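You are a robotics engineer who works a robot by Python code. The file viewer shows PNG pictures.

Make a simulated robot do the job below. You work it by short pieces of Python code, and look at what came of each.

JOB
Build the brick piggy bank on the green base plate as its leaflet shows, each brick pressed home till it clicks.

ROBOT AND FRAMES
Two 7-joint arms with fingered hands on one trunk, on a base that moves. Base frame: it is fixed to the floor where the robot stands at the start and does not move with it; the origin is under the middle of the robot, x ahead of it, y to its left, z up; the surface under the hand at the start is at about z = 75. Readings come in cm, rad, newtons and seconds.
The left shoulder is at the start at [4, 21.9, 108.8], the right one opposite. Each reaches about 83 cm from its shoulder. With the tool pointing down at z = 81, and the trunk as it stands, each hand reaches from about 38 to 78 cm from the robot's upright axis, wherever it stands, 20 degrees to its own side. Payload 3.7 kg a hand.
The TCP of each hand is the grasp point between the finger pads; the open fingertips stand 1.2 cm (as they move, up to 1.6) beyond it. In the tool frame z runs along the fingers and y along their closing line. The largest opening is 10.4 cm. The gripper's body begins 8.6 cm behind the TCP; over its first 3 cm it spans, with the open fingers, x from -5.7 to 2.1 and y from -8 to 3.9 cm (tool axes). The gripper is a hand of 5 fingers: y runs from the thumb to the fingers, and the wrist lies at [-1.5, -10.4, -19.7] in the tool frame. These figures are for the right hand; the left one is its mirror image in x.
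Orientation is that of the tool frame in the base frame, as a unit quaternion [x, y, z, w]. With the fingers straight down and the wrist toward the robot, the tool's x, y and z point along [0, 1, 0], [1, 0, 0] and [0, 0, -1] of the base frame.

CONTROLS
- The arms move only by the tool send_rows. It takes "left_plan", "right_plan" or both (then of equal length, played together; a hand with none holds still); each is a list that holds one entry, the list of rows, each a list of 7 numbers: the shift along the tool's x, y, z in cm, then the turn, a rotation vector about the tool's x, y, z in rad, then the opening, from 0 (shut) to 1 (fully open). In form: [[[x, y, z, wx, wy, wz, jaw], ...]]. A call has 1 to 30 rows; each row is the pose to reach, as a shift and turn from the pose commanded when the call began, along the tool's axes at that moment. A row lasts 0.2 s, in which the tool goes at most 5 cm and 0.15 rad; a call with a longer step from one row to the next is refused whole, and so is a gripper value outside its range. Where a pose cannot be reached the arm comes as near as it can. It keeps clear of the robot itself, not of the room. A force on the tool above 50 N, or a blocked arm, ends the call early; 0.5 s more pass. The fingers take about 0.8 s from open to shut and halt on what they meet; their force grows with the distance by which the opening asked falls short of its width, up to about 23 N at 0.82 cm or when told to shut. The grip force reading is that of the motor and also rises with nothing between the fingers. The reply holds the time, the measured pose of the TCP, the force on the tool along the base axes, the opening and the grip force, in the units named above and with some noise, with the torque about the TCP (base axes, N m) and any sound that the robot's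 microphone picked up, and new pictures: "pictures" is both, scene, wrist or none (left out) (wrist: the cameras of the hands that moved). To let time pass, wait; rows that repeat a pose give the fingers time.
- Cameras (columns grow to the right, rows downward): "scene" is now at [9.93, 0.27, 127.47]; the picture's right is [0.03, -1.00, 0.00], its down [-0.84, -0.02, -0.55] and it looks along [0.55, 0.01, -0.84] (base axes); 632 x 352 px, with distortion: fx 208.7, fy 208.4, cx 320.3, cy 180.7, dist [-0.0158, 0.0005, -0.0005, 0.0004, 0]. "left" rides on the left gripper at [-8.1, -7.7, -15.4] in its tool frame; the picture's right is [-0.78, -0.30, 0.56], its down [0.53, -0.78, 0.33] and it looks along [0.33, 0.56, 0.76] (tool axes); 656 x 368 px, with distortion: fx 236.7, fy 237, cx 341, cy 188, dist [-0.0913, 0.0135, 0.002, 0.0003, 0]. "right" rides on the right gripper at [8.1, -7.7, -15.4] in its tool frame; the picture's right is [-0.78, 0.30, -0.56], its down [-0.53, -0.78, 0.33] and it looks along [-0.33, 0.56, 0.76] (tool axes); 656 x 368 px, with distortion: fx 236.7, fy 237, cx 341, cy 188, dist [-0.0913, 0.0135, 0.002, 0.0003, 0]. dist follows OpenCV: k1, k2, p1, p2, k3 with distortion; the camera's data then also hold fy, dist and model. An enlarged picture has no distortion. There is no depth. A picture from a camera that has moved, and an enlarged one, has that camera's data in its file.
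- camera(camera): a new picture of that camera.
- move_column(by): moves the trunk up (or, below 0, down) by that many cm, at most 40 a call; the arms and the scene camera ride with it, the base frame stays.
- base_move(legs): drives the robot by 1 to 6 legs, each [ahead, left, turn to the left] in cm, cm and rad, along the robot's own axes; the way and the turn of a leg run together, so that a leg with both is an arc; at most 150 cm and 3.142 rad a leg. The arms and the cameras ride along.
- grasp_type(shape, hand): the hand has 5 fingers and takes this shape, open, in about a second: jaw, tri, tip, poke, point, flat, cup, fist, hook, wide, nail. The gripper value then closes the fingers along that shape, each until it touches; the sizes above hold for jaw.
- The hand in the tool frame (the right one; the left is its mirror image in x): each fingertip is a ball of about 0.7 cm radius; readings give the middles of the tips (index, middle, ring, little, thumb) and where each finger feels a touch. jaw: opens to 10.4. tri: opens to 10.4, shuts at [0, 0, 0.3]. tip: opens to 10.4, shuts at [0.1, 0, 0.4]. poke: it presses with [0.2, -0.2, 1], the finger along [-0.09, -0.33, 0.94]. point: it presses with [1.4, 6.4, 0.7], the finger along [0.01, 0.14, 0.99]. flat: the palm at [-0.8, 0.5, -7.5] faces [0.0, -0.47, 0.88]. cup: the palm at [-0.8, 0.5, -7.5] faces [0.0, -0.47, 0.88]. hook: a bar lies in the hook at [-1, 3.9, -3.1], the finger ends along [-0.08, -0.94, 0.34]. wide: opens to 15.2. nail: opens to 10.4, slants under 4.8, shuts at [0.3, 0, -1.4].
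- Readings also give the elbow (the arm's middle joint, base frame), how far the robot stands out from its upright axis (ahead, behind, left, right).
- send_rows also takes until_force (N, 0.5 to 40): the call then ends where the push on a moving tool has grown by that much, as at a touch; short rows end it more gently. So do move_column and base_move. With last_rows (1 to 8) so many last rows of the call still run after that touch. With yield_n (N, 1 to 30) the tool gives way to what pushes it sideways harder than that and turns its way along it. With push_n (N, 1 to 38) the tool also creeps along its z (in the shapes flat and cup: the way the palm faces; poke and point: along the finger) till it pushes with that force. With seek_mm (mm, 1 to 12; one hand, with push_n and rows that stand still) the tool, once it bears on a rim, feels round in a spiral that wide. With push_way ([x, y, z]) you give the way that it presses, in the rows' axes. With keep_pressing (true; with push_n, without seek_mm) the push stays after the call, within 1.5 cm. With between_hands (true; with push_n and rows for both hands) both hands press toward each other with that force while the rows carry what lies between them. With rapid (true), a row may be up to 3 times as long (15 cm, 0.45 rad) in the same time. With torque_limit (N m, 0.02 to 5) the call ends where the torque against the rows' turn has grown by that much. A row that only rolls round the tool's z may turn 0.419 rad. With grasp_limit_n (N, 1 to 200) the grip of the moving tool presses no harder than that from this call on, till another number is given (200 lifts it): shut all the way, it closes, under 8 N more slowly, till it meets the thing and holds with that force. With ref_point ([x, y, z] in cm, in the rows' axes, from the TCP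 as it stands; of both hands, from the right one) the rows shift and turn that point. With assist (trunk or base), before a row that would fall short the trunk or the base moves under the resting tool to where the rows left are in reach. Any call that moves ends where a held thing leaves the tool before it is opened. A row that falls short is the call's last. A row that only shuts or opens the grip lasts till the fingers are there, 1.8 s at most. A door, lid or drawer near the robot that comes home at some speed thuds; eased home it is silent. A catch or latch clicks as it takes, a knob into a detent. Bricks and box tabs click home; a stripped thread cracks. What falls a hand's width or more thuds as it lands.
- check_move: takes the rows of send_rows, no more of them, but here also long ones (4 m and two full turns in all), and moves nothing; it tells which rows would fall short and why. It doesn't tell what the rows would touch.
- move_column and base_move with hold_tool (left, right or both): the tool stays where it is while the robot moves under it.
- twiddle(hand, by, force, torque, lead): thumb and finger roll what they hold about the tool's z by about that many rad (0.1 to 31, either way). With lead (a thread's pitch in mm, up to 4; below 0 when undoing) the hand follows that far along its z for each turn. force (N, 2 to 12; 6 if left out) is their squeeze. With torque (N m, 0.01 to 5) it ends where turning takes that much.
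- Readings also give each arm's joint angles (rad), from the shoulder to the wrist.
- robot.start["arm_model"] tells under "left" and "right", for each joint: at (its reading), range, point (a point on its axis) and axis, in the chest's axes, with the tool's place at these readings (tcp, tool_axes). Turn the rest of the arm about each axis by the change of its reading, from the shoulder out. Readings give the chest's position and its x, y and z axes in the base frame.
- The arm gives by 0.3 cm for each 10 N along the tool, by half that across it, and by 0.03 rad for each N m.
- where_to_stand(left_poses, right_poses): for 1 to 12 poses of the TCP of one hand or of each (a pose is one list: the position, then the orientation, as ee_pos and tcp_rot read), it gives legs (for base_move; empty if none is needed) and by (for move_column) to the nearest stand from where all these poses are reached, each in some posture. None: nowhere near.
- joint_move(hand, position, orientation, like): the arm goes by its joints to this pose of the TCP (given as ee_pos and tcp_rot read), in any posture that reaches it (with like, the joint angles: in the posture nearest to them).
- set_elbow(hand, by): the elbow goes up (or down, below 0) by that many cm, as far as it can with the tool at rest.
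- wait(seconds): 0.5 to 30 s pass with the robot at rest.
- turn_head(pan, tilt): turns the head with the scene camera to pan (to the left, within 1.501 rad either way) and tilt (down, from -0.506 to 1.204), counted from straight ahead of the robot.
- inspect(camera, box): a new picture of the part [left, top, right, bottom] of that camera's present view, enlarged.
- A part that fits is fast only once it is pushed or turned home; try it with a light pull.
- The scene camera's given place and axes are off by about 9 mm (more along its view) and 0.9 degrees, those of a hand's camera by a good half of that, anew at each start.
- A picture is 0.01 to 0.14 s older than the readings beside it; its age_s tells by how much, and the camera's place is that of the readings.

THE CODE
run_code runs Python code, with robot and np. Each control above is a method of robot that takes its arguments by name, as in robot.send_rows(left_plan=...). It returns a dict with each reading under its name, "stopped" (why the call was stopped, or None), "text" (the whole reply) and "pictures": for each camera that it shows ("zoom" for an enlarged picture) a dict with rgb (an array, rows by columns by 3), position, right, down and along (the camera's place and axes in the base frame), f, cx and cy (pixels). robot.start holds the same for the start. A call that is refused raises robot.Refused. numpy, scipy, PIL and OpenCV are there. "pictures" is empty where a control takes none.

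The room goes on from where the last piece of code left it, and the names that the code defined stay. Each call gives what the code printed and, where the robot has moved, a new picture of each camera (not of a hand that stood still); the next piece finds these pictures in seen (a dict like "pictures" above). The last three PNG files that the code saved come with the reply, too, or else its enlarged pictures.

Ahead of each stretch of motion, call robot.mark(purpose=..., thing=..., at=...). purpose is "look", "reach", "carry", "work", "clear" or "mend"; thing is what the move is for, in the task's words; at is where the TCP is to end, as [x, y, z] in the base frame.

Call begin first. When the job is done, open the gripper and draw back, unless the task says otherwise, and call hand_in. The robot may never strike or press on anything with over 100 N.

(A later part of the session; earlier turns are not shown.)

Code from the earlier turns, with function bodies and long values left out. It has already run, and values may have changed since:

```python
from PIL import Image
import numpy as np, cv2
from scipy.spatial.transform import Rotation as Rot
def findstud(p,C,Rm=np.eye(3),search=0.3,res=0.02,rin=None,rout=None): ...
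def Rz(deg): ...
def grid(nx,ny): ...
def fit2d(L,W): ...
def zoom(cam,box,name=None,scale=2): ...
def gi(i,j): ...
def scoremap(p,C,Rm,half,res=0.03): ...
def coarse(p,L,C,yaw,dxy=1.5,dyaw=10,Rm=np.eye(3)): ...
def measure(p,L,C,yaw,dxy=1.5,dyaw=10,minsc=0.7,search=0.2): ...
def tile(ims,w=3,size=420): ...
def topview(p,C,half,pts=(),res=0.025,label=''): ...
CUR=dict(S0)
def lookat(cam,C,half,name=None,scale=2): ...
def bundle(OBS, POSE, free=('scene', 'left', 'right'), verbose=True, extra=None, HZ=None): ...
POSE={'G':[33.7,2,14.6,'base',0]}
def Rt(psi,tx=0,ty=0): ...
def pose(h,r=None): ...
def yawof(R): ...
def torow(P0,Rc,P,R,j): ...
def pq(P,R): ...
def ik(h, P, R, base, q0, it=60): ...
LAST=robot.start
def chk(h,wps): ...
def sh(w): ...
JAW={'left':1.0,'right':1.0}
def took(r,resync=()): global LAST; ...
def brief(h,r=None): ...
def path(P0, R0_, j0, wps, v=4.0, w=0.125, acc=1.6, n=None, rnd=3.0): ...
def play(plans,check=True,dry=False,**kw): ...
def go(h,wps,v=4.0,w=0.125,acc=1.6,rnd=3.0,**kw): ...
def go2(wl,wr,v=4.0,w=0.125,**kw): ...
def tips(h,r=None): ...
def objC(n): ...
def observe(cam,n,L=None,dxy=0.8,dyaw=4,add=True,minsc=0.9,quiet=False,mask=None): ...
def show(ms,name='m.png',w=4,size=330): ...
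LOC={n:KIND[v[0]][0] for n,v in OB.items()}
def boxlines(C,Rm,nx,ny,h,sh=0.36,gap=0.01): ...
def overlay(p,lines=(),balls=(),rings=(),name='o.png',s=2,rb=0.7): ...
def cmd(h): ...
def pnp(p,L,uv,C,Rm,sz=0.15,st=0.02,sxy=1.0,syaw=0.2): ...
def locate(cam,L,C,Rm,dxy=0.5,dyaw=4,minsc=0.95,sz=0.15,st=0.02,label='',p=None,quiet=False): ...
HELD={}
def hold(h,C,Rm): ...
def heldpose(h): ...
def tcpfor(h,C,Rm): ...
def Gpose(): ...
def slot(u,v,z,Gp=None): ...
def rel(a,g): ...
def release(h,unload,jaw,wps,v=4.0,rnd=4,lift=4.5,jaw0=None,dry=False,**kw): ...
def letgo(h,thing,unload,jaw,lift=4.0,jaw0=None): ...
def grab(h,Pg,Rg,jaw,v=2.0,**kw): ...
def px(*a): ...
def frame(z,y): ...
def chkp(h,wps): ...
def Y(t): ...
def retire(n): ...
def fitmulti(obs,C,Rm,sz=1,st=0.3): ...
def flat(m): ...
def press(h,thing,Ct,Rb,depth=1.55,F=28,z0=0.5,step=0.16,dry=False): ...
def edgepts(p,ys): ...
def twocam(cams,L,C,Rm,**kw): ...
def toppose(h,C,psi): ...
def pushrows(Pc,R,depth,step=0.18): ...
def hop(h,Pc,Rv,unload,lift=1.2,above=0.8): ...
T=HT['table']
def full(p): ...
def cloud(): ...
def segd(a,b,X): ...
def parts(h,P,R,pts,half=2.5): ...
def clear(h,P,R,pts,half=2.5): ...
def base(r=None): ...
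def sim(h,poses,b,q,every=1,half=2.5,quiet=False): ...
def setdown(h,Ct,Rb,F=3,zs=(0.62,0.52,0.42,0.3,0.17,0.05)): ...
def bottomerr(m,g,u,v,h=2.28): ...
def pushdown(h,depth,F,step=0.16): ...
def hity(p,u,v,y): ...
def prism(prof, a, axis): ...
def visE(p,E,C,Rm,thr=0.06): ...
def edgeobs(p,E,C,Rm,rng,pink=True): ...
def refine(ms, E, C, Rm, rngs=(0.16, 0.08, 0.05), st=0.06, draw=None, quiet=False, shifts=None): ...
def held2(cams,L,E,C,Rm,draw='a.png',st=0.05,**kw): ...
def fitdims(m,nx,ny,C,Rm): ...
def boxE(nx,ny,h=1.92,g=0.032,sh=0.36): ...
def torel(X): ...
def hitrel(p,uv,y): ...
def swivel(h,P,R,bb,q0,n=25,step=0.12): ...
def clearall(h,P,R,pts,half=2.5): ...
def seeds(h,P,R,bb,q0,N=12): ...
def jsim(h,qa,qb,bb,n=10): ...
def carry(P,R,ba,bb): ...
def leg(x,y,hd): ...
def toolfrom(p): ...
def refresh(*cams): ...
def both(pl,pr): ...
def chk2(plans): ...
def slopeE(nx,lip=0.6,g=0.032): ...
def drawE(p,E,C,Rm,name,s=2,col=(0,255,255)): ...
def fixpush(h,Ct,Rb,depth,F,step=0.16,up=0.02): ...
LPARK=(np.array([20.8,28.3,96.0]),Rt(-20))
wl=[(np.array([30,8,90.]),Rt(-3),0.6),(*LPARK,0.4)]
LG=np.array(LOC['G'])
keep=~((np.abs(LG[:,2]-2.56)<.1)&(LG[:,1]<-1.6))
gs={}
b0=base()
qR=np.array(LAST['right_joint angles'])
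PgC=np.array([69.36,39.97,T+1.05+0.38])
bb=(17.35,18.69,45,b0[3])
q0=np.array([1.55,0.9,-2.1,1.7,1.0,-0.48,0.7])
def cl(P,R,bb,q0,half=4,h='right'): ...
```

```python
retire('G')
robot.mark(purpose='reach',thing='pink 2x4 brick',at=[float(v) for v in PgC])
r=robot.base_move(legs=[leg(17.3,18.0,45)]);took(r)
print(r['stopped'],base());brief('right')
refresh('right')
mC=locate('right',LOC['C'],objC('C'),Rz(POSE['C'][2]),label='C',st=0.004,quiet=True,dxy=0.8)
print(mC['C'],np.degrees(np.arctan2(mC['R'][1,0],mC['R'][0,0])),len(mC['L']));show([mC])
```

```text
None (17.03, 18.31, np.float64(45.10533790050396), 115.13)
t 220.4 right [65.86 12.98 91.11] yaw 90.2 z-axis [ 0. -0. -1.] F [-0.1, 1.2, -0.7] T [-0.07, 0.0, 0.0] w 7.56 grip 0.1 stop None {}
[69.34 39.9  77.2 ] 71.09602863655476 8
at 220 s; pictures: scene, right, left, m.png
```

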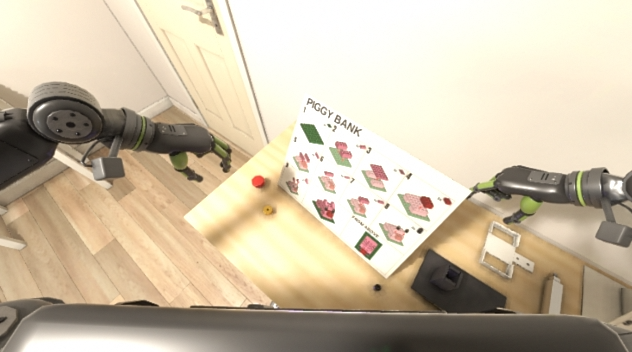

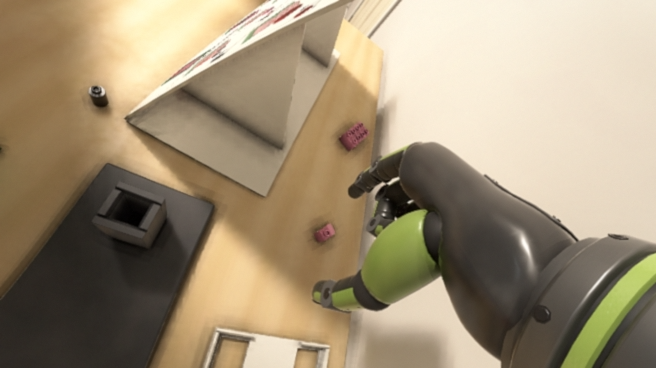

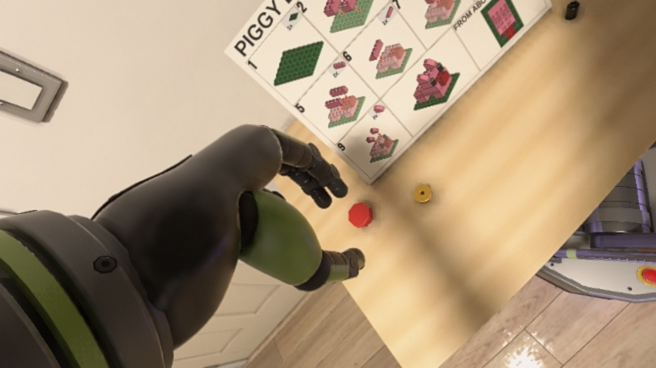

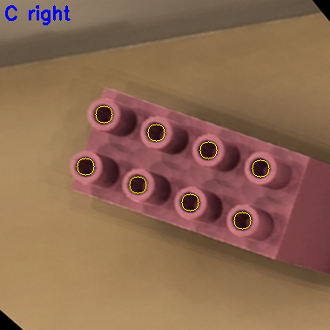

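```python
bb=base();qR=np.array(LAST['right_joint angles'])
Rg=Rt(74,0,-2.5);PgC=np.array([69.35,39.92,T+1.08+0.38])
wps=[(np.array([69.8,18.5,85]),Rt(87,0,3),0.8),(np.array([69.8,30,81.0]),Rt(84,0,3),0.8),(np.array([69.5,36.5,80.0]),Rt(78,0,0),0.8),(PgC+[0,-0.2,2.8],Rg,0.8)]
pl=path(*pose('right'),JAW['right'],wps,v=3.6,rnd=2)
print(chk2({'right':pl}))
q=qR
for a,b_,c in pl:
    q,e,pts=ik('right',a,b_,bb,q,100);print(np.round(a,1),round(yawof(b_)),np.round(q,2),clearall('right',a,b_,pts,4.2))
```

```text
every row is in reach
[66.1 13.4 90.4] 90 [ 1.85  1.88 -1.97  2.14  1.79 -0.97 -0.63] {'upper': 22.7, 'fore': 9.4, 'wrist': 9.2, 'palm': 8.9, 'cam': 11.9, 'fing': 10.4, 'thumb': 13.9}
[67.1 14.8 88.9] 89 [ 1.84  1.81 -2.03  2.09  1.79 -0.89 -0.62] {'upper': 22.6, 'fore': 8.0, 'wrist': 7.9, 'palm': 7.5, 'cam': 10.2, 'fing': 10.5, 'thumb': 12.7}
[68.7 17.  86.6] 88 [ 1.83  1.69 -2.11  2.    1.82 -0.78 -0.61] {'upper': 20.5, 'fore': 6.0, 'wrist': 5.8, 'palm': 5.5, 'cam': 8.1, 'fing': 8.4, 'thumb': 10.9}
[69.8 19.6 84.7] 87 [ 1.8   1.57 -2.17  1.93  1.84 -0.66 -0.58] {'upper': 18.7, 'fore': 4.5, 'wrist': 4.3, 'palm': 3.8, 'cam': 6.0, 'fing': 6.7, 'thumb': 9.5}
[69.8 23.  83.4] 86 [ 1.77  1.44 -2.2   1.9   1.8  -0.56 -0.46] {'upper': 17.4, 'fore': 4.0, 'wrist': 3.8, 'palm': 3.2, 'cam': 3.5, 'fing': 6.0, 'thumb': 8.9}
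[69.8 26.4 82.3] 85 [ 1.74  1.31 -2.22  1.86  1.75 -0.47 -0.34] {'upper': 14.8, 'fore': 3.6, 'wrist': 3.3, 'palm': 2.6, 'cam': 2.5, 'fing': 5.3, 'thumb': 8.4}
[69.8 29.8 81.1] 84 [ 1.71  1.19 -2.24  1.8   1.68 -0.4  -0.19] {'upper': 12.6, 'fore': 3.3, 'wrist': 2.8, 'palm': 2.0, 'cam': 3.1, 'fing': 4.6, 'thumb': 7.9}
[69.6 33.3 80.5] 81 [ 1.73  1.05 -2.29  1.78  1.43 -0.34  0.18] {'upper': 10.9, 'fore': 3.8, 'wrist': 2.9, 'palm': 1.7, 'cam': 2.9, 'fing': 4.0, 'thumb': 7.7}
[69.5 36.8 79.9] 78 [ 1.67  0.95 -2.24  1.75  1.14 -0.38  0.54] {'upper': 9.7, 'fore': 4.5, 'wrist': 3.2, 'palm': 1.4, 'cam': 2.6, 'fing': 3.3, 'thumb': 7.5}
[69.4 39.  79.5] 75 [ 1.61  0.89 -2.17  1.73  0.98 -0.45  0.72] {'upper': 9.2, 'fore': 5.3, 'wrist': 3.4, 'palm': 1.3, 'cam': 2.4, 'fing': 2.8, 'thumb': 7.4}
[69.4 39.7 79.3] 74 [ 1.59  0.87 -2.15  1.72  0.94 -0.48  0.77] {'upper': 9.1, 'fore': 5.5, 'wrist': 3.5, 'palm': 1.2, 'cam': 2.4, 'fing': 2.7, 'thumb': 7.4}
at 220 s; pictures: scene
```

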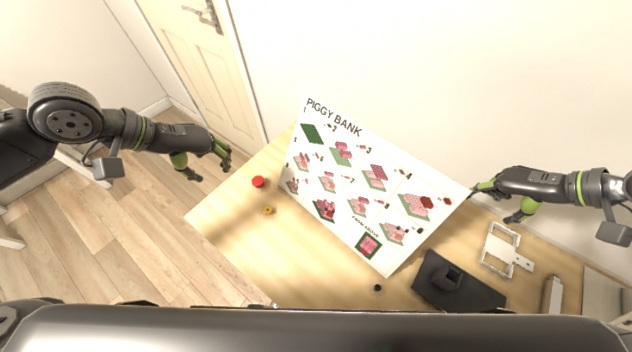

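```python
r=play({'right':pl})
print(LAST['right_joint angles'],LAST['right_elbow'])
refresh('right')
mC=locate('right',LOC['C'],objC('C'),Rz(POSE['C'][2]),label='C',st=0.004,quiet=True,dxy=0.8)
print(mC['C'],np.degrees(np.arctan2(mC['R'][1,0],mC['R'][0,0])),len(mC['L']))
print(LAST['right_fingertips'])
Image.fromarray(CUR['right']['rgb']).resize((1312,736)).save('a.png')
```

```text
t 223.6 right [69.41 39.29 79.63] yaw 73.8 z-axis [ 0.04 -0.01 -1.  ] F [-0.2, -0.8, 0.1] T [0.0, 0.03, -0.01] w 8.37 grip 0.0 stop None {"right joints allow a turn about the tool's z of": [2.793, -0.175]}
[1.489, 0.918, -1.979, 1.731, 0.949, -0.552, 0.681] [66.82, 2.69, 112.46]
[69.29 40.04 77.41] 71.09106132303255 8
[[-0.04, 4.79, 0.38], [-0.78, -0.46, -4.73], [-2.52, -0.72, -5.59], [-3.59, -0.84, -6.21], [0.04, -4.95, 0.23]]
at 224 s; pictures: scene, right, a.png
```

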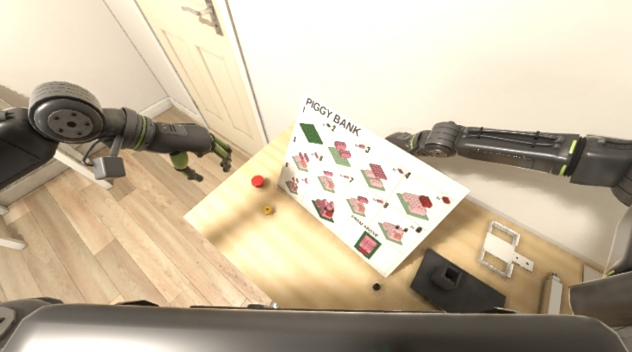

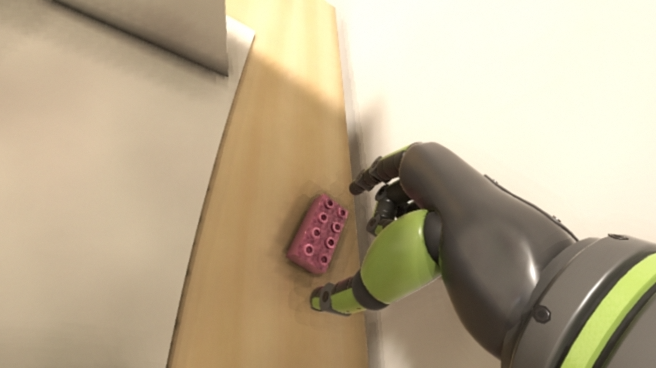

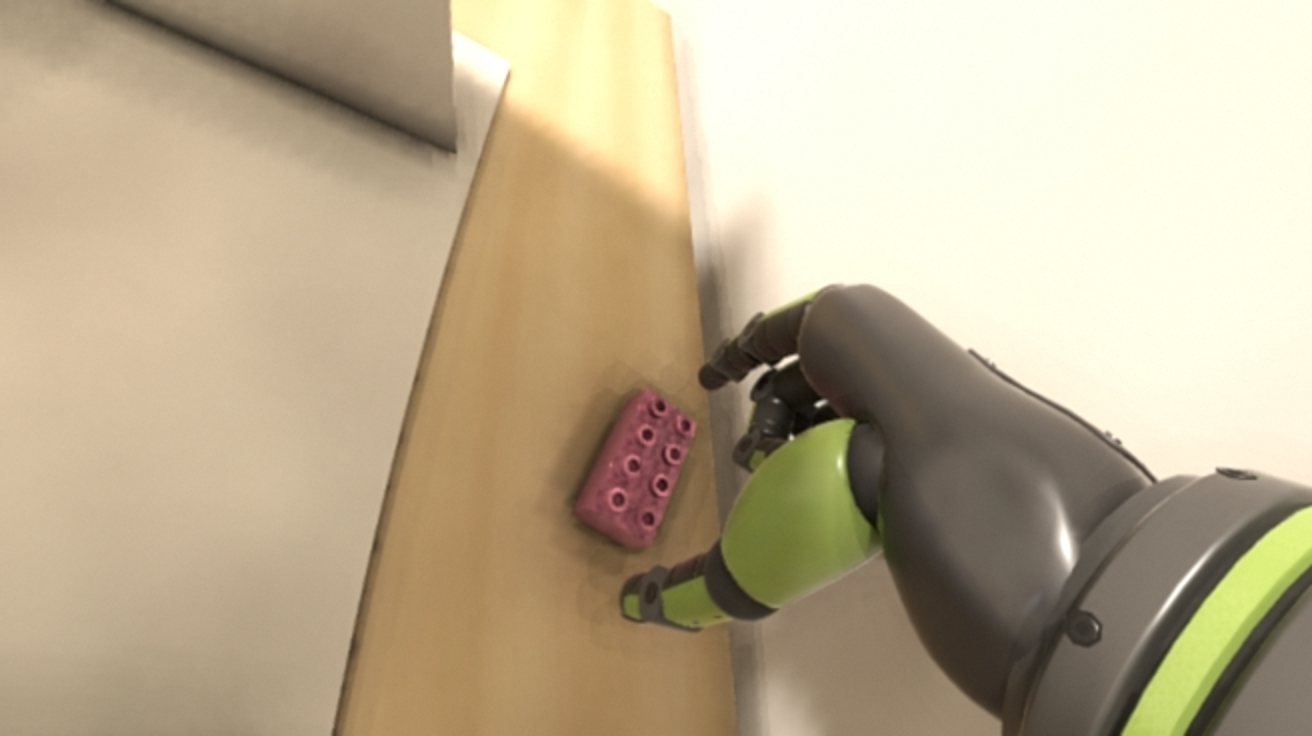

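```python
CC,RC=flat(mC);Pg=np.array([CC[0],CC[1],T+1.1+0.36])+Rt(71)[:,0]*0.2+Rt(71)[:,1]*0.12
Rg=Rt(73,0,-2.5)
r=grab('right',Pg,Rg,0.78,v=1.8,grasp_limit_n=200)
refresh('right')
mC=locate('right',LOC['C'],objC('C'),Rz(POSE['C'][2]),label='C',st=0.02,quiet=True,dxy=0.8)
print(mC['C'],np.degrees(Rot.from_matrix(mC['R']).as_rotvec()),len(mC['L']))
hold('right',mC['C'],mC['R']);print(HELD['right']);print(LOC['C'][:4])
Image.fromarray(CUR['right']['rgb']).resize((1312,736)).save('a.png')
```

```text
t 226.0 right [69.13 40.3  76.47] yaw 73.4 z-axis [ 0.04 -0.01 -1.  ] F [-0.5, -0.2, -0.1] T [0.01, 0.01, 0.02] w 5.8 grip 22.9 stop None {'right_touch': [[0.13, 3.26, 0.34], None, None, None, [-0.02, -3.12, 0.31]], "right joints allow a turn about the tool's z of": [3.316, -0.175]}
[69.33 40.23 77.42] [-0.06 -0.07 71.34] 8
(array([-0.26,  0.03, -0.92]), array([[-0.04,  1.  , -0.04],
       [ 1.  ,  0.04,  0.  ],
       [ 0.  , -0.04, -1.  ]]))
[[-2.4 -0.8  0. ]
 [-2.4  0.8  0. ]
 [-0.8 -0.8  0. ]
 [-0.8  0.8  0. ]]
at 226 s; pictures: scene, right, a.png
```

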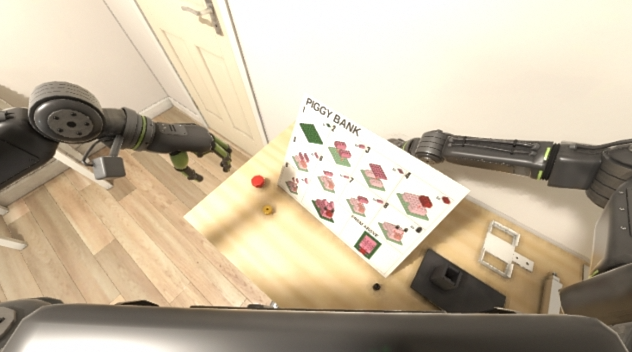

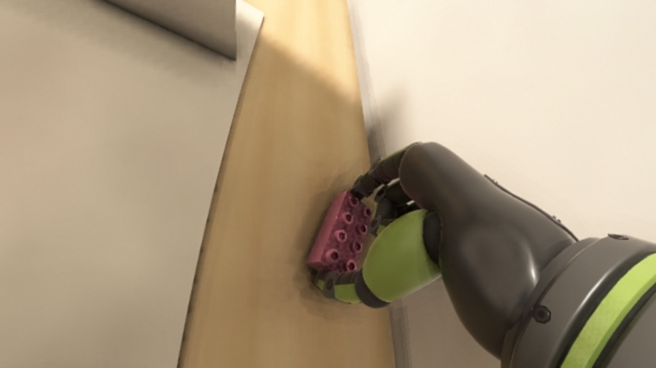

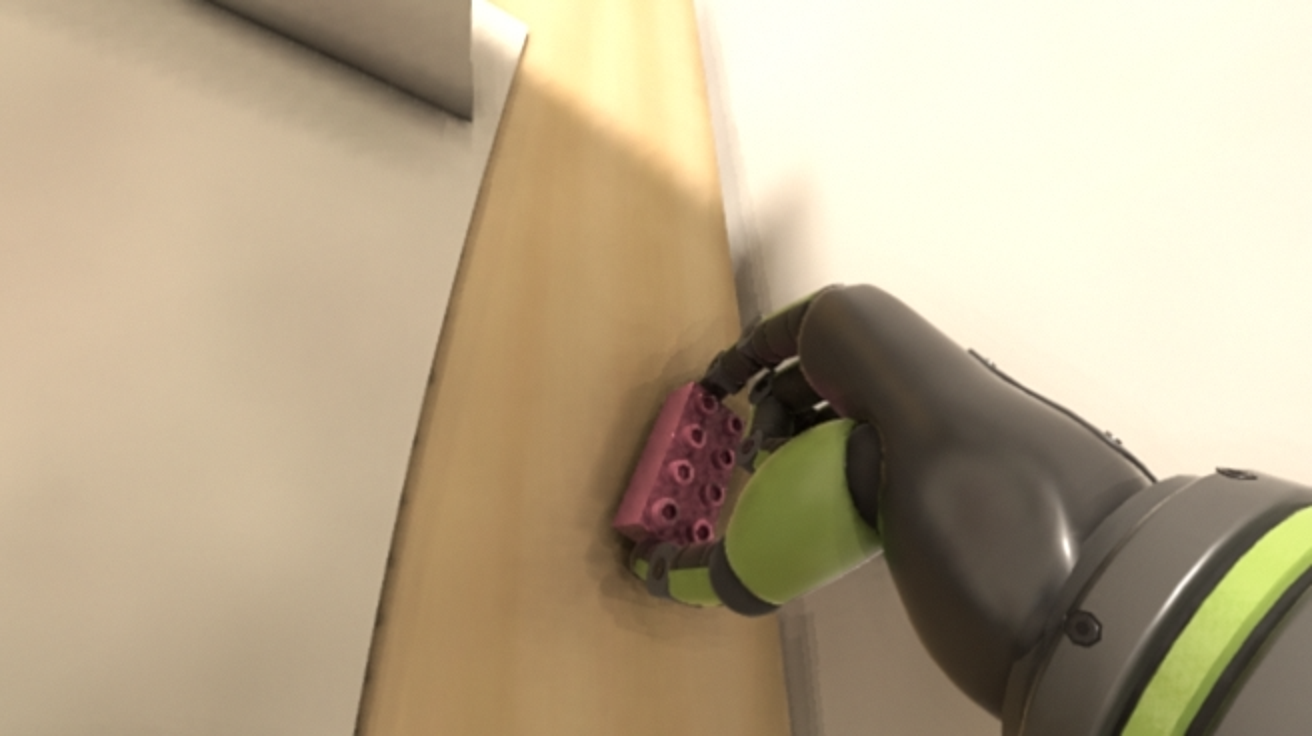

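```python
Ct,Rb=slot(0,1.6,6.40);PC,RCp=tcpfor('right',Ct,Rb);print(PC,yawof(RCp))
zk=T+1.35+0.36
kA=slot(2.4,4,6.4)[0]+[0,0,-2.28+1.7];kB=slot(-2.4,4,6.4)[0]+[0,0,-2.28+1.7]
rp=[pq(PC,RCp),pq(PC-[0,0,2],RCp),pq(np.array([41.38,-9.72,zk]),Rt(16)),pq(kA,Rt(9)),pq(kB,Rt(23))]
lp=[pq(np.array([38.06,18.8,zk]),Rt(0)),pq(kA,Rt(9)),pq(kB,Rt(23))]
w=robot.where_to_stand(right_poses=rp,left_poses=lp);print(w['text'])
w=robot.where_to_stand(right_poses=rp);print(w['text'])
print(base(),LAST['stands out'])
qr0=np.array([1.0,0.4,-1.5,2.0,0.3,-1.4,1.0]);ql0=np.array([0.75,0.16,-1.52,2.07,0.15,-1.72,1.31])
for st in [(-2.8,-8.6,16),(-5,-9,16),(-4,-4,8),(-4,2,0),(-2,-12,22)]:
    bb=(*st,115.1);print(st)
    for h,P,R,q0 in [('right',PC,RCp,qr0),('right',kA,Rt(9),qr0),('left',kB,Rt(23),ql0),('left',np.array([38.06,18.8,zk]),Rt(0),ql0)]:
        q,e,pts=ik(h,P,R,bb,q0,200);print('  ',h,np.round(q,2),round(e,4),np.round(pts[3]) if len(pts)>3 else '')
```

```text
[33.16  3.72 81.53] 18.043382910601
legs: [[-30.0, -7.5, 0.0]]
by: 0.0
legs: [[7.5, 15.0, 0.0]]
by: 0.0
(17.09, 17.94, np.float64(45.10533790050396), 115.04) [57.8, 35.2, 60.2, 52.2]
(-2.8, -8.6, 16)
   right [ 0.86  0.25 -1.4   2.03  0.26 -1.82  1.41] 0.0 [ 31. -28.  95.]
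   right [ 0.86  0.14 -1.35  1.89  0.23 -1.86  1.49] 0.0001 [ 31. -25.  95.]
   left [ 0.73  0.4  -1.32  2.22  0.18 -1.92  1.48] 0.0 [12. 29. 93.]
   left [ 0.87  0.83 -1.34  1.92  0.52 -1.03  0.96] 0.0 [  6.  40. 101.]
(-5, -9, 16)
   right [ 0.88  0.26 -1.38  1.97  0.28 -1.77  1.38] 0.0 [ 30. -28.  96.]
   right [ 0.88  0.15 -1.33  1.83  0.26 -1.81  1.46] 0.0001 [ 29. -25.  95.]
   left [ 0.76  0.4  -1.29  2.16  0.21 -1.87  1.45] 0.0 [10. 29. 94.]
   left [ 0.9   0.79 -1.33  1.83  0.56 -1.01  0.91] 0.0 [  5.  39. 101.]
(-4, -4, 8)
   right [ 0.88  0.28 -1.42  2.04  0.29 -1.72  1.32] 0.0 [ 28. -29.  96.]
   right [ 0.88  0.17 -1.37  1.91  0.27 -1.77  1.41] 0.0 [ 28. -25.  95.]
   left [ 0.95  0.38 -1.53  2.2   0.36 -1.97  1.83] 0.0 [20. 32. 98.]
   left [ 0.81  0.87 -1.31  2.01  0.43 -1.14  1.13] 0.0 [ 10.  43. 101.]
(-4, 2, 0)
   right [ 0.9   0.36 -1.44  2.1   0.33 -1.62  1.23] 0.0 [ 24. -29.  96.]
   right [ 0.89  0.23 -1.39  1.98  0.3  -1.69  1.33] 0.0 [ 24. -25.  96.]
   left [ 1.16  0.28 -1.73  2.16  0.59 -1.99  2.21] 0.0 [ 28.  31. 103.]
   left [ 0.75  0.87 -1.3   2.11  0.32 -1.29  1.3 ] 0.0 [ 15.  47. 100.]
(-2, -12, 22)
   right [ 0.84  0.23 -1.38  2.    0.24 -1.88  1.46] 0.0001 [ 34. -27.  95.]
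   right [ 0.85  0.13 -1.32  1.85  0.22 -1.91  1.54] 0.0 [ 33. -24.  95.]
   left [ 0.76  0.44 -1.32  2.22  0.22 -1.82  1.41] 0.0 [ 8. 28. 94.]
   left [ 0.93  0.78 -1.36  1.83  0.61 -0.96  0.82] 0.0 [  3.  36. 101.]
at 226 s; pictures: scene
```

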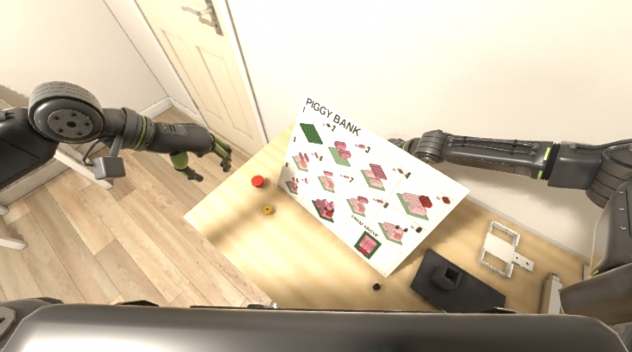

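```python
robot.mark(purpose='carry',thing='pink 2x4 brick',at=[float(v) for v in PC])
P,R=pose('right')
wps=[(P+[0,-0.3,2.2],R,0),(np.array([69.5,36.0,79.7]),Rt(78,0,0),0),(np.array([69.8,30,81.0]),Rt(84,0,3),0),(np.array([69.8,18.5,85]),Rt(85,0,3),0),(np.array([66,13,91]),Rt(70),0)]
pl=path(P,R,0,wps,v=3.6,rnd=2)
c_=chk2({'right':pl});print(c_)
bb=base();q=np.array(LAST['right_joint angles']);worst=9
for a,b_,c in pl:
    q,e,pts=ik('right',a,b_,bb,q,100);cc=clearall('right',a,b_,pts,3.6);worst=min(worst,min(cc.values()))
print(worst)
if 'every row' in c_ and worst>1.0:
    r=play({'right':pl})
```

```text
every row is in reach
1.4
t 228.8 right [65.95 13.   90.98] yaw 70.0 z-axis [ 0.  0. -1.] F [0.0, 0.0, 0.0] T [0.02, 0.02, 0.0] w 5.35 grip 23.0 stop None {'right_touch': [[0.1, 3.33, 0.37], None, None, None, [0.07, -3.11, 0.26]], "right joints allow a turn about the tool's z of": [0.698, -3.316]}
at 229 s; pictures: scene, right
```

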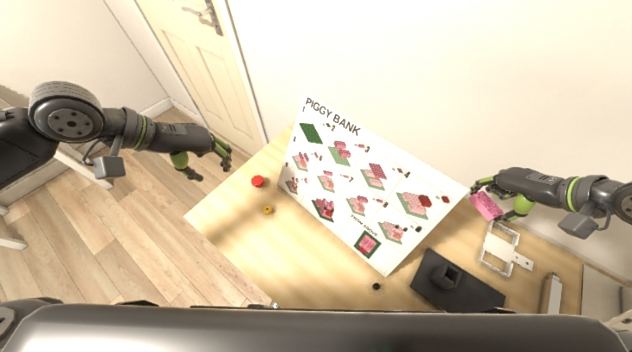

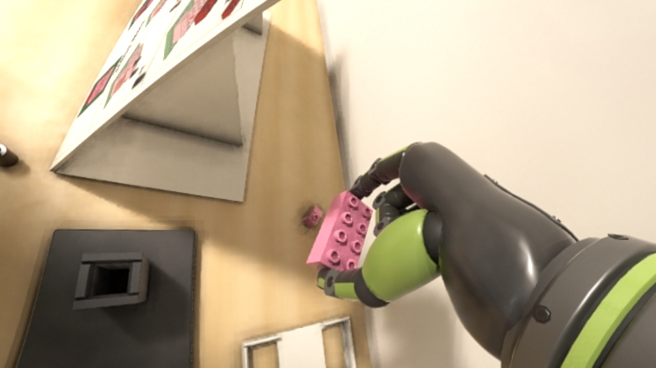

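```python
ps=robot.start['pictures'];print(ps.keys())
ims=[np.array(Image.fromarray(ps[k]['rgb']).resize((948,528))) for k in ps]
Image.fromarray(np.vstack(ims)).save('a.png')
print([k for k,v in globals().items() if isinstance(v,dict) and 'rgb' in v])
b0=base();L_=leg(-3,-8,14);print(L_)
for f in (0,.25,.5,.75,1):
    th=L_[2]*f;s_,c_=(np.sin(th)/th,(1-np.cos(th))/th) if abs(th)>1e-6 else (1,0)
    d=Rz(b0[2])[:2,:2]@np.array([[s_,-c_],[c_,s_]])@np.array(L_[:2])*f
    bb=(b0[0]+d[0],b0[1]+d[1],b0[2]+np.degrees(th),b0[3])
    print(np.round(bb[:3],1),np.round(carry(*pose('right'),b0,bb)[0]),np.round(carry(LAST['right_elbow'],np.eye(3),b0,bb)[0]),np.round(carry(*pose('left'),b0,bb)[0]),np.round(carry(LAST['left_elbow'],np.eye(3),b0,bb)[0]))
```

```text
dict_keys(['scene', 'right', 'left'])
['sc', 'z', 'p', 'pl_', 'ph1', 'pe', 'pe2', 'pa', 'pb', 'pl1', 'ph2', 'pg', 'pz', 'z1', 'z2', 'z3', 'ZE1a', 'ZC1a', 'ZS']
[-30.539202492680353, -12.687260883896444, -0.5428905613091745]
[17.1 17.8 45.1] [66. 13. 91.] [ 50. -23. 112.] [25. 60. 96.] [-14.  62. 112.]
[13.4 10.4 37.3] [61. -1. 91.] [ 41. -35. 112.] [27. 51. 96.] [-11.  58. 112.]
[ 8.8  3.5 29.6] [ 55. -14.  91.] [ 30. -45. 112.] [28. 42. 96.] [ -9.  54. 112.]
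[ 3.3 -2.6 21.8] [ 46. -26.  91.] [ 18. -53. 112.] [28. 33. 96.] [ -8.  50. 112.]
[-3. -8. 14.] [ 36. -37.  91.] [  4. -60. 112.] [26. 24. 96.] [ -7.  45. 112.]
at 229 s; pictures: a.png
```

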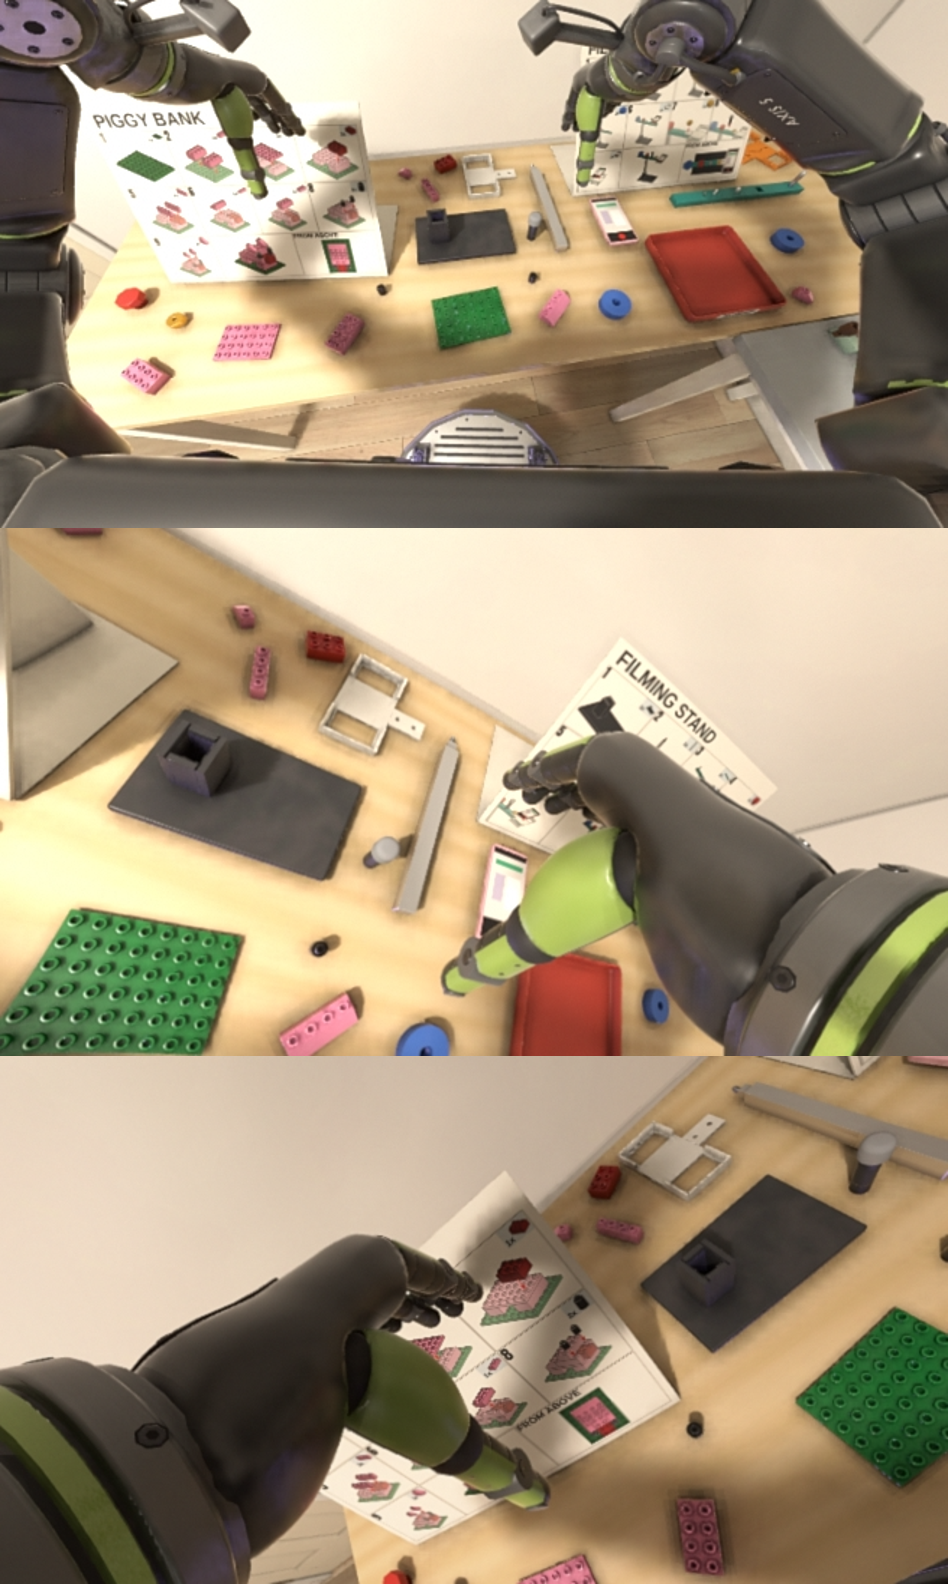

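```python
ims=[]
for k in ['sc','ph1','pe','pe2','ph2','pa','pb','pg']:
    p_=globals()[k];print(k,np.round(p_['position']),np.round(p_['along'],2),round(p_['f']))
    ims.append(np.array(Image.fromarray(p_['rgb']).resize((632,352))))
Image.fromarray(np.vstack([np.hstack(ims[i:i+2]) for i in range(0,8,2)])).save('a.png')
```

```text
sc [ -3.   0. 127.] [ 0.55  0.02 -0.84] 209
ph1 [ 31. -13. 106.] [ 0.26  0.76 -0.59] 1694
pe [ -2.   0. 127.] [ 0.55  0.01 -0.84] 873
pe2 [21. 32. 93.] [ 0.53  0.37 -0.76] 325
ph2 [ 46.  -6. 107.] [ 0.5   0.4  -0.76] 1217
pa [ 11.  24. 105.] [ 0.63  0.12 -0.77] 328
pb [29. -5. 97.] [ 0.22  0.6  -0.76] 280
pg [ 46.  -6. 107.] [ 0.5   0.4  -0.76] 237
at 229 s; pictures: a.png
```

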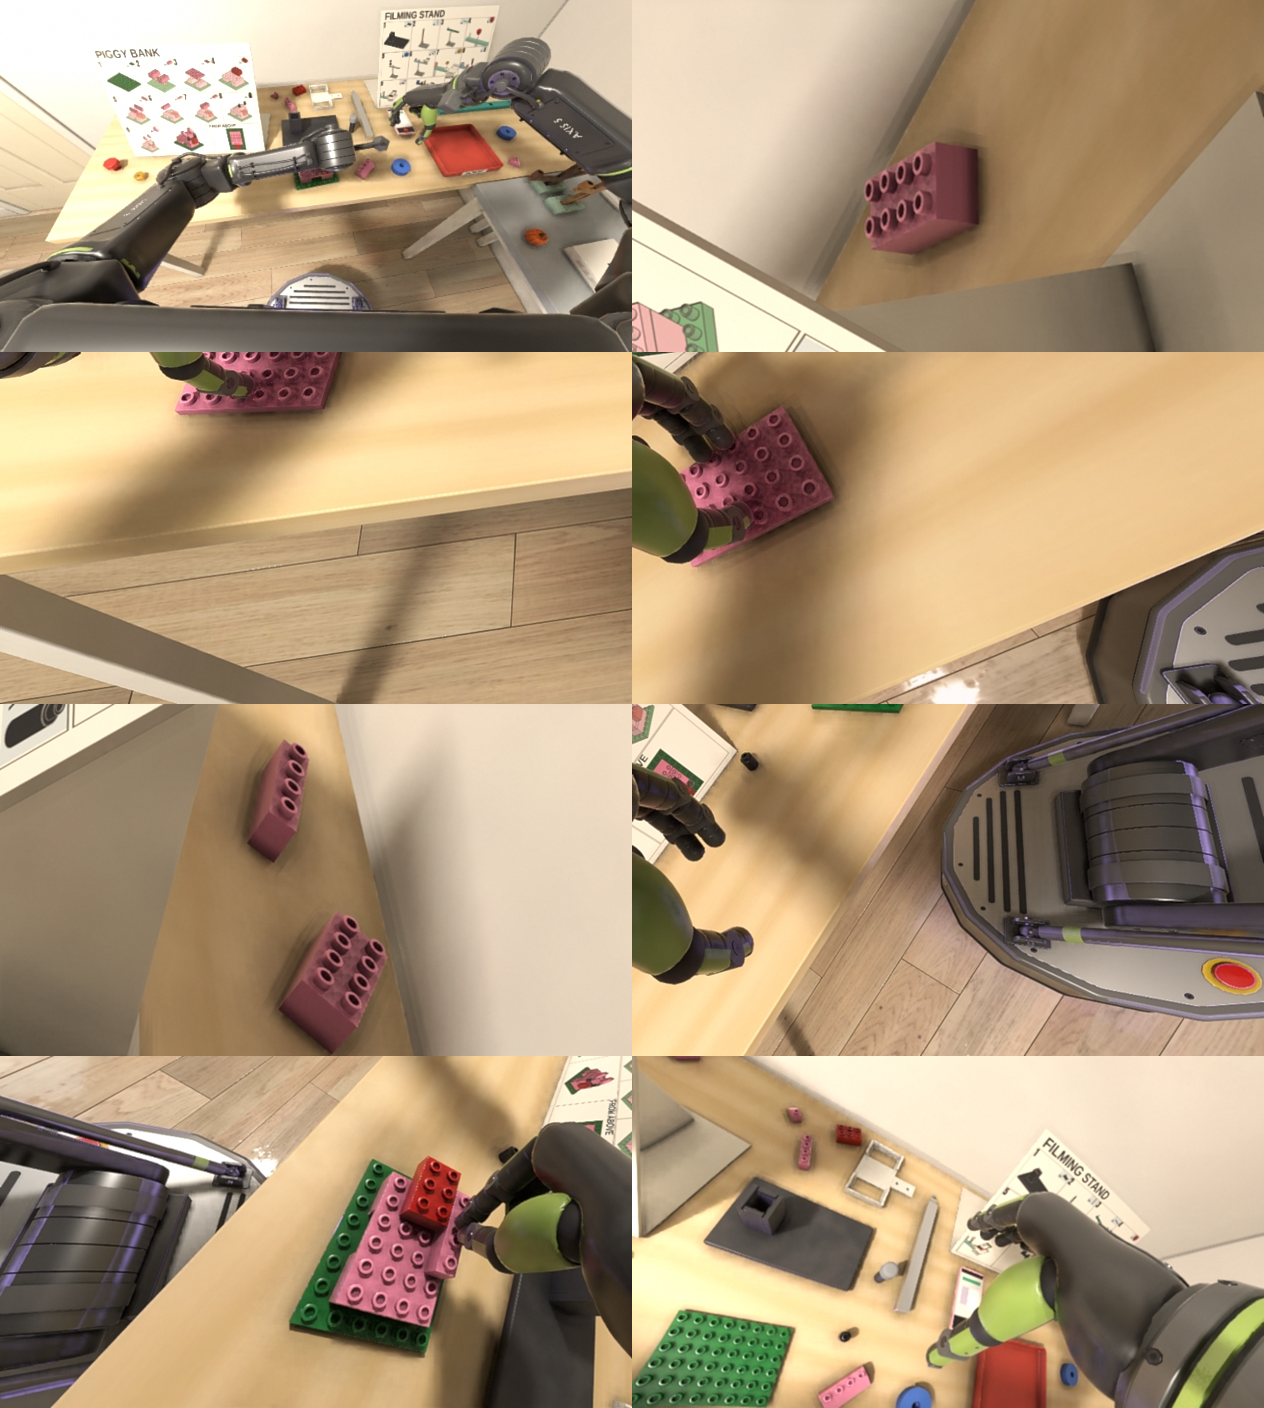

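```python
r=robot.base_move(legs=[leg(-4,-8,14)]);took(r)
print(r['stopped'],base());brief('right');print(pose('left')[0])
refresh('left','right','scene')
gs={}
for cam in ['scene','right','left']:
    g=locate(cam,LOC['G'],*Gpose(),label='G',st=0.004,quiet=True);gs[cam]=g
    if g: print(cam,len(g['L']),g['C'],np.degrees(np.arctan2(g['R'][1,0],g['R'][0,0])))
C_,R_=heldpose('right')
m=locate('right',LOC['C'],C_,R_,label='held',st=0.05,quiet=True)
print(C_,m['C'],np.degrees(Rot.from_matrix(m['R']).as_rotvec()),np.degrees(Rot.from_matrix(R_).as_rotvec()),len(m['L']))
```

```text
None (-4.21, -8.24, np.float64(14.069594552135165), 114.92)
t 231.5 right [ 35.33 -37.52  90.98] yaw 38.9 z-axis [ 0.  0. -1.] F [0.5, -0.2, 0.3] T [0.0, -0.03, 0.02] w 5.35 grip 23.3 stop None {'right_touch': [[0.14, 3.29, 0.38], None, None, None, [0.02, -3.06, 0.29]]}
[24.75 24.09 95.83]
scene 35 [33.62  2.01 76.1 ] 16.016085170556146
right 20 [33.61  1.86 76.12] 16.026731424998133
left 32 [33.51  2.01 76.05] 15.92141363563066
[ 35.43 -37.63  91.95] [ 35.45 -37.6   91.95] [ 2.29  0.85 37.46] [ 2.29  0.86 36.96] 7
at 231 s; pictures: scene, right, left, 823_zoom.png, 824_zoom.png, 825_zoom.png
```

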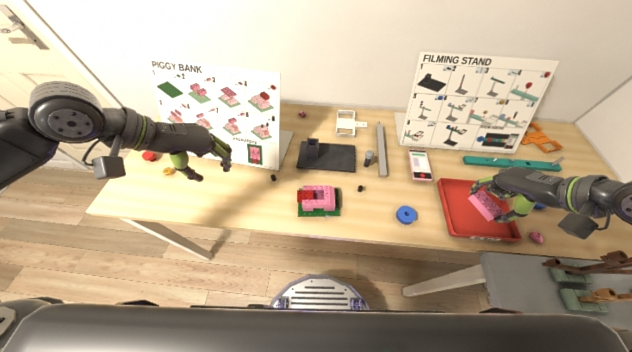

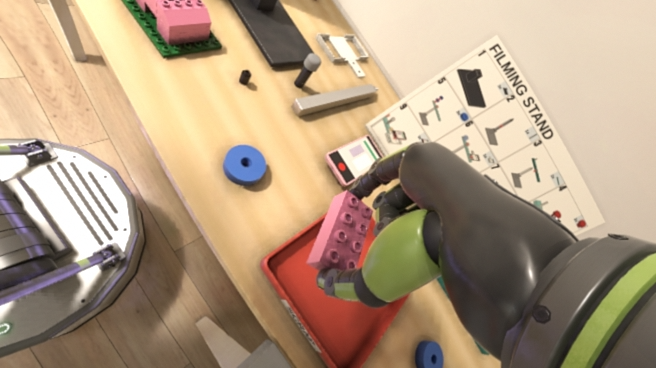

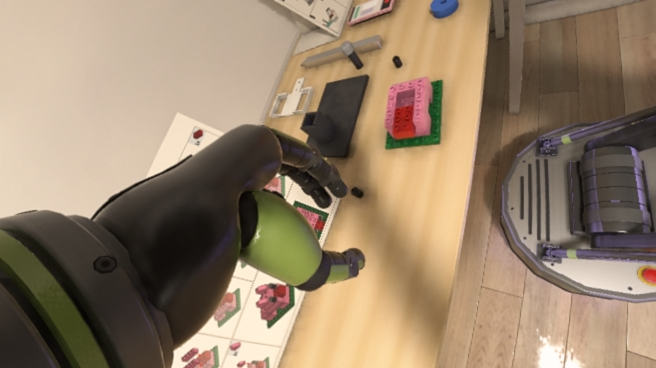

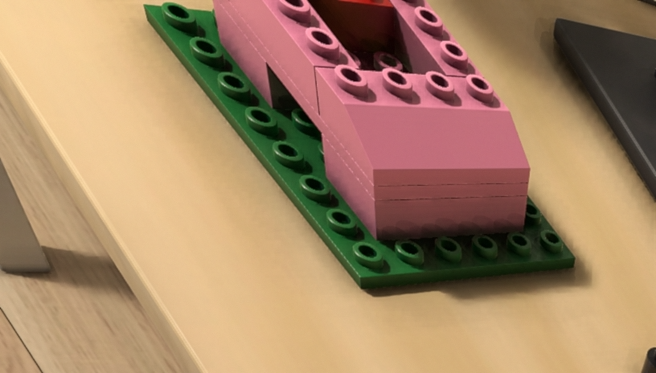

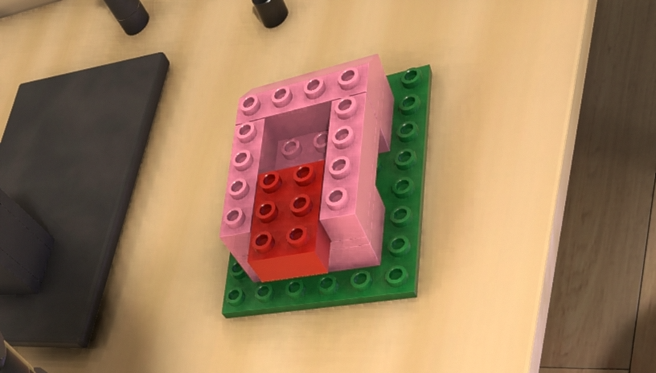

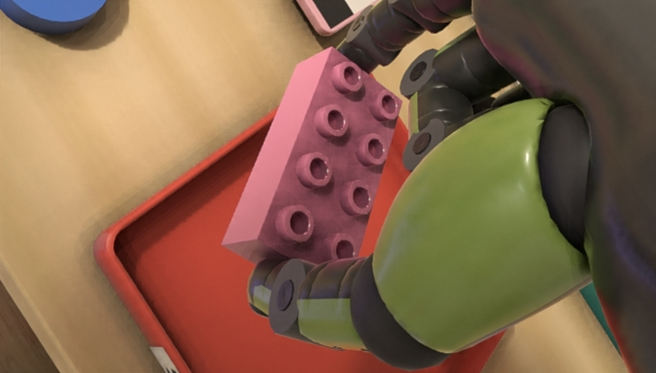

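```python
POSE['G'][:3]=[33.65,1.97,16.0]
hold('right',m['C'],m['R'])
Ct,Rb=slot(0,1.6,6.40);Ph,Rh=tcpfor('right',Ct+[0,0,0.85],Rb);print(Ph,yawof(Rh))
P,R=pose('right')
pl=path(P,R,0,[(Ph+Rb@[0.3,-7,3.5],Rt(21,0,-2),0),(Ph+[0,0,1.0],Rh,0),(Ph,Rh,0)],v=4.2,rnd=1.5)
c_=chk2({'right':pl});print(c_)
o=sim('right',[(a,b_) for a,b_,c in pl],base(),np.array(LAST['right_joint angles']),every=3)
E24=boxE(4,2)
if 'every row' in c_:
    r=play({'right':pl});print(LAST['right_joint angles'])
    refresh('left','right','scene')
    C_,R_=heldpose('right')
    m,g=held2(['right','left'],LOC['C'],E24,C_,R_)
```

```text
[33.09  3.69 82.38] 17.525115573489845
every row is in reach
2 [ 35.3 -28.5  89.7] 34 [ 1.75  1.67 -2.    2.46  1.01 -0.87  0.61] 0.0 elb [ 11. -60. 114.] (np.float64(21.5), 'fing', 'mic')
5 [ 35.3 -16.   87.8] 28 [ 1.6   1.05 -1.96  2.47  0.64 -1.19  1.41] 0.0 elb [ 28. -50. 115.] (np.float64(13.9), 'fing', 'model')
8 [35.3 -3.6 86. ] 21 [ 1.5   0.5  -1.86  2.22  0.68 -1.46  1.73] 0.0 elb [ 36. -35. 113.] (np.float64(4.6), 'fing', 'model')
11 [33.1  3.7 82.4] 18 [ 1.4   0.21 -1.86  2.    0.66 -1.56  1.85] 0.0 elb [ 36. -26. 109.] (np.float64(1.6), 'fing', 'model')
t 234.3 right [32.96  3.69 82.41] yaw 17.8 z-axis [ 0.01 -0.04 -1.  ] F [0.0, 0.0, -0.2] T [0.05, 0.01, -0.01] w 5.35 grip 22.6 stop None {'right_touch': [[0.05, 3.31, 0.39], None, None, None, [0.08, -3.07, 0.35]], "right joints allow a turn about the tool's z of": [1.396, -1.222]}
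[1.422, 0.208, -1.873, 2.019, 0.674, -1.555, 1.868]
right 7 16 G [33.63  1.97 76.04] 16.06; left 8 23 G [33.49  1.99 76.11] 16.03;   edges [132, 136] median res 1.09 moved [ 0.03 -0.03 -0.09] [ 0.6 -0.4  0.3]
rel [0.09 1.71 7.14] [ 0.49 -0.3  -0.5 ]
at 234 s; pictures: scene, right, a.png
```

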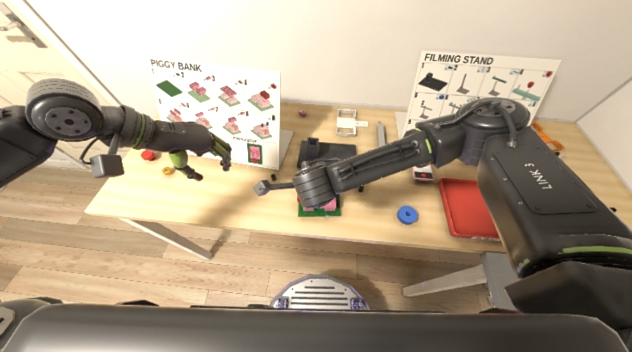

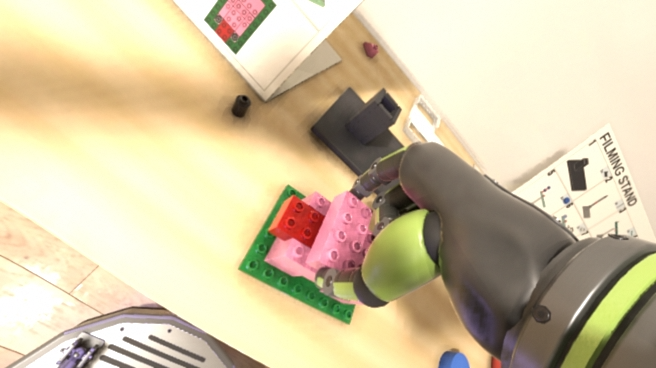

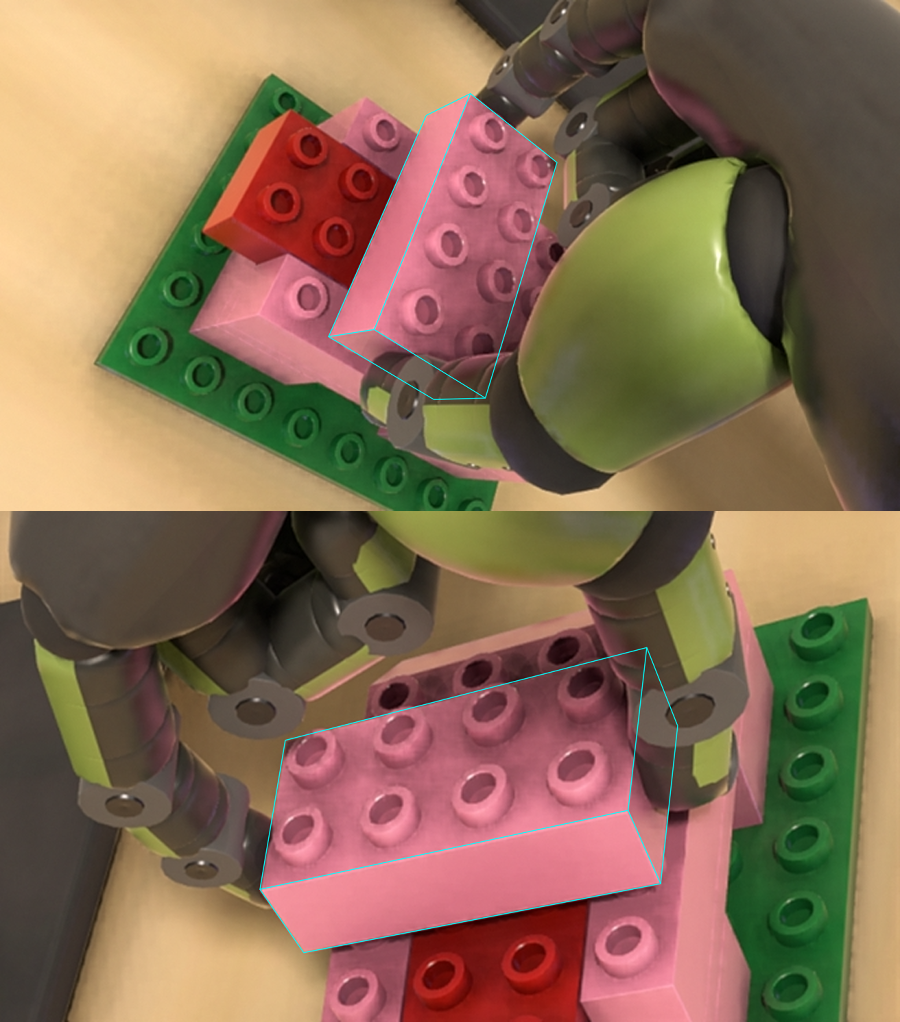

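```python
hold('right',m['C'],m['R'])
Ct,Rb=slot(0,1.6,6.40,Gp=flat(g))
r=setdown('right',Ct,Rb)
refresh('left','right')
C_,R_=heldpose('right')
m,g=held2(['right','left'],LOC['C'],E24,C_,R_);bottomerr(m,g,0,1.6)
```

```text
t 236.0 right [33.13  3.75 82.06] yaw 17.9 z-axis [ 0.01 -0.05 -1.  ] F [0.7, 0.6, 1.0] T [0.04, -0.02, 0.0] w 5.36 grip 23.1 stop stopped in row 6 (right hand): the force on the tool changed by as much as was asked; the commanded pose now lies on the row's line, as far along as the tool got {'right_touch': [[0.05, 3.31, 0.34], None, None, None, [-0.01, -2.96, 0.26]], "right joints allow a turn about the tool's z of": [1.396, -1.222], 'stopped in row 6 (right hand)': "the force on the tool changed by as much as was asked; the commanded pose now lies on the row's line, as far along as the tool got"}
right 7 16 G [33.66  1.99 76.07] 16.12; left 7 22 G [33.6   2.03 76.  ] 15.96;   edges [131, 147] median res 0.99 moved [ 0.02 -0.03 -0.07] [ 0.8 -0.3  0.2]
rel [0.01 1.56 6.67] [ 0.33 -0.33  0.16]
  bottom error [ 0.03 -0.03]
at 236 s; pictures: scene, right, a.png
```

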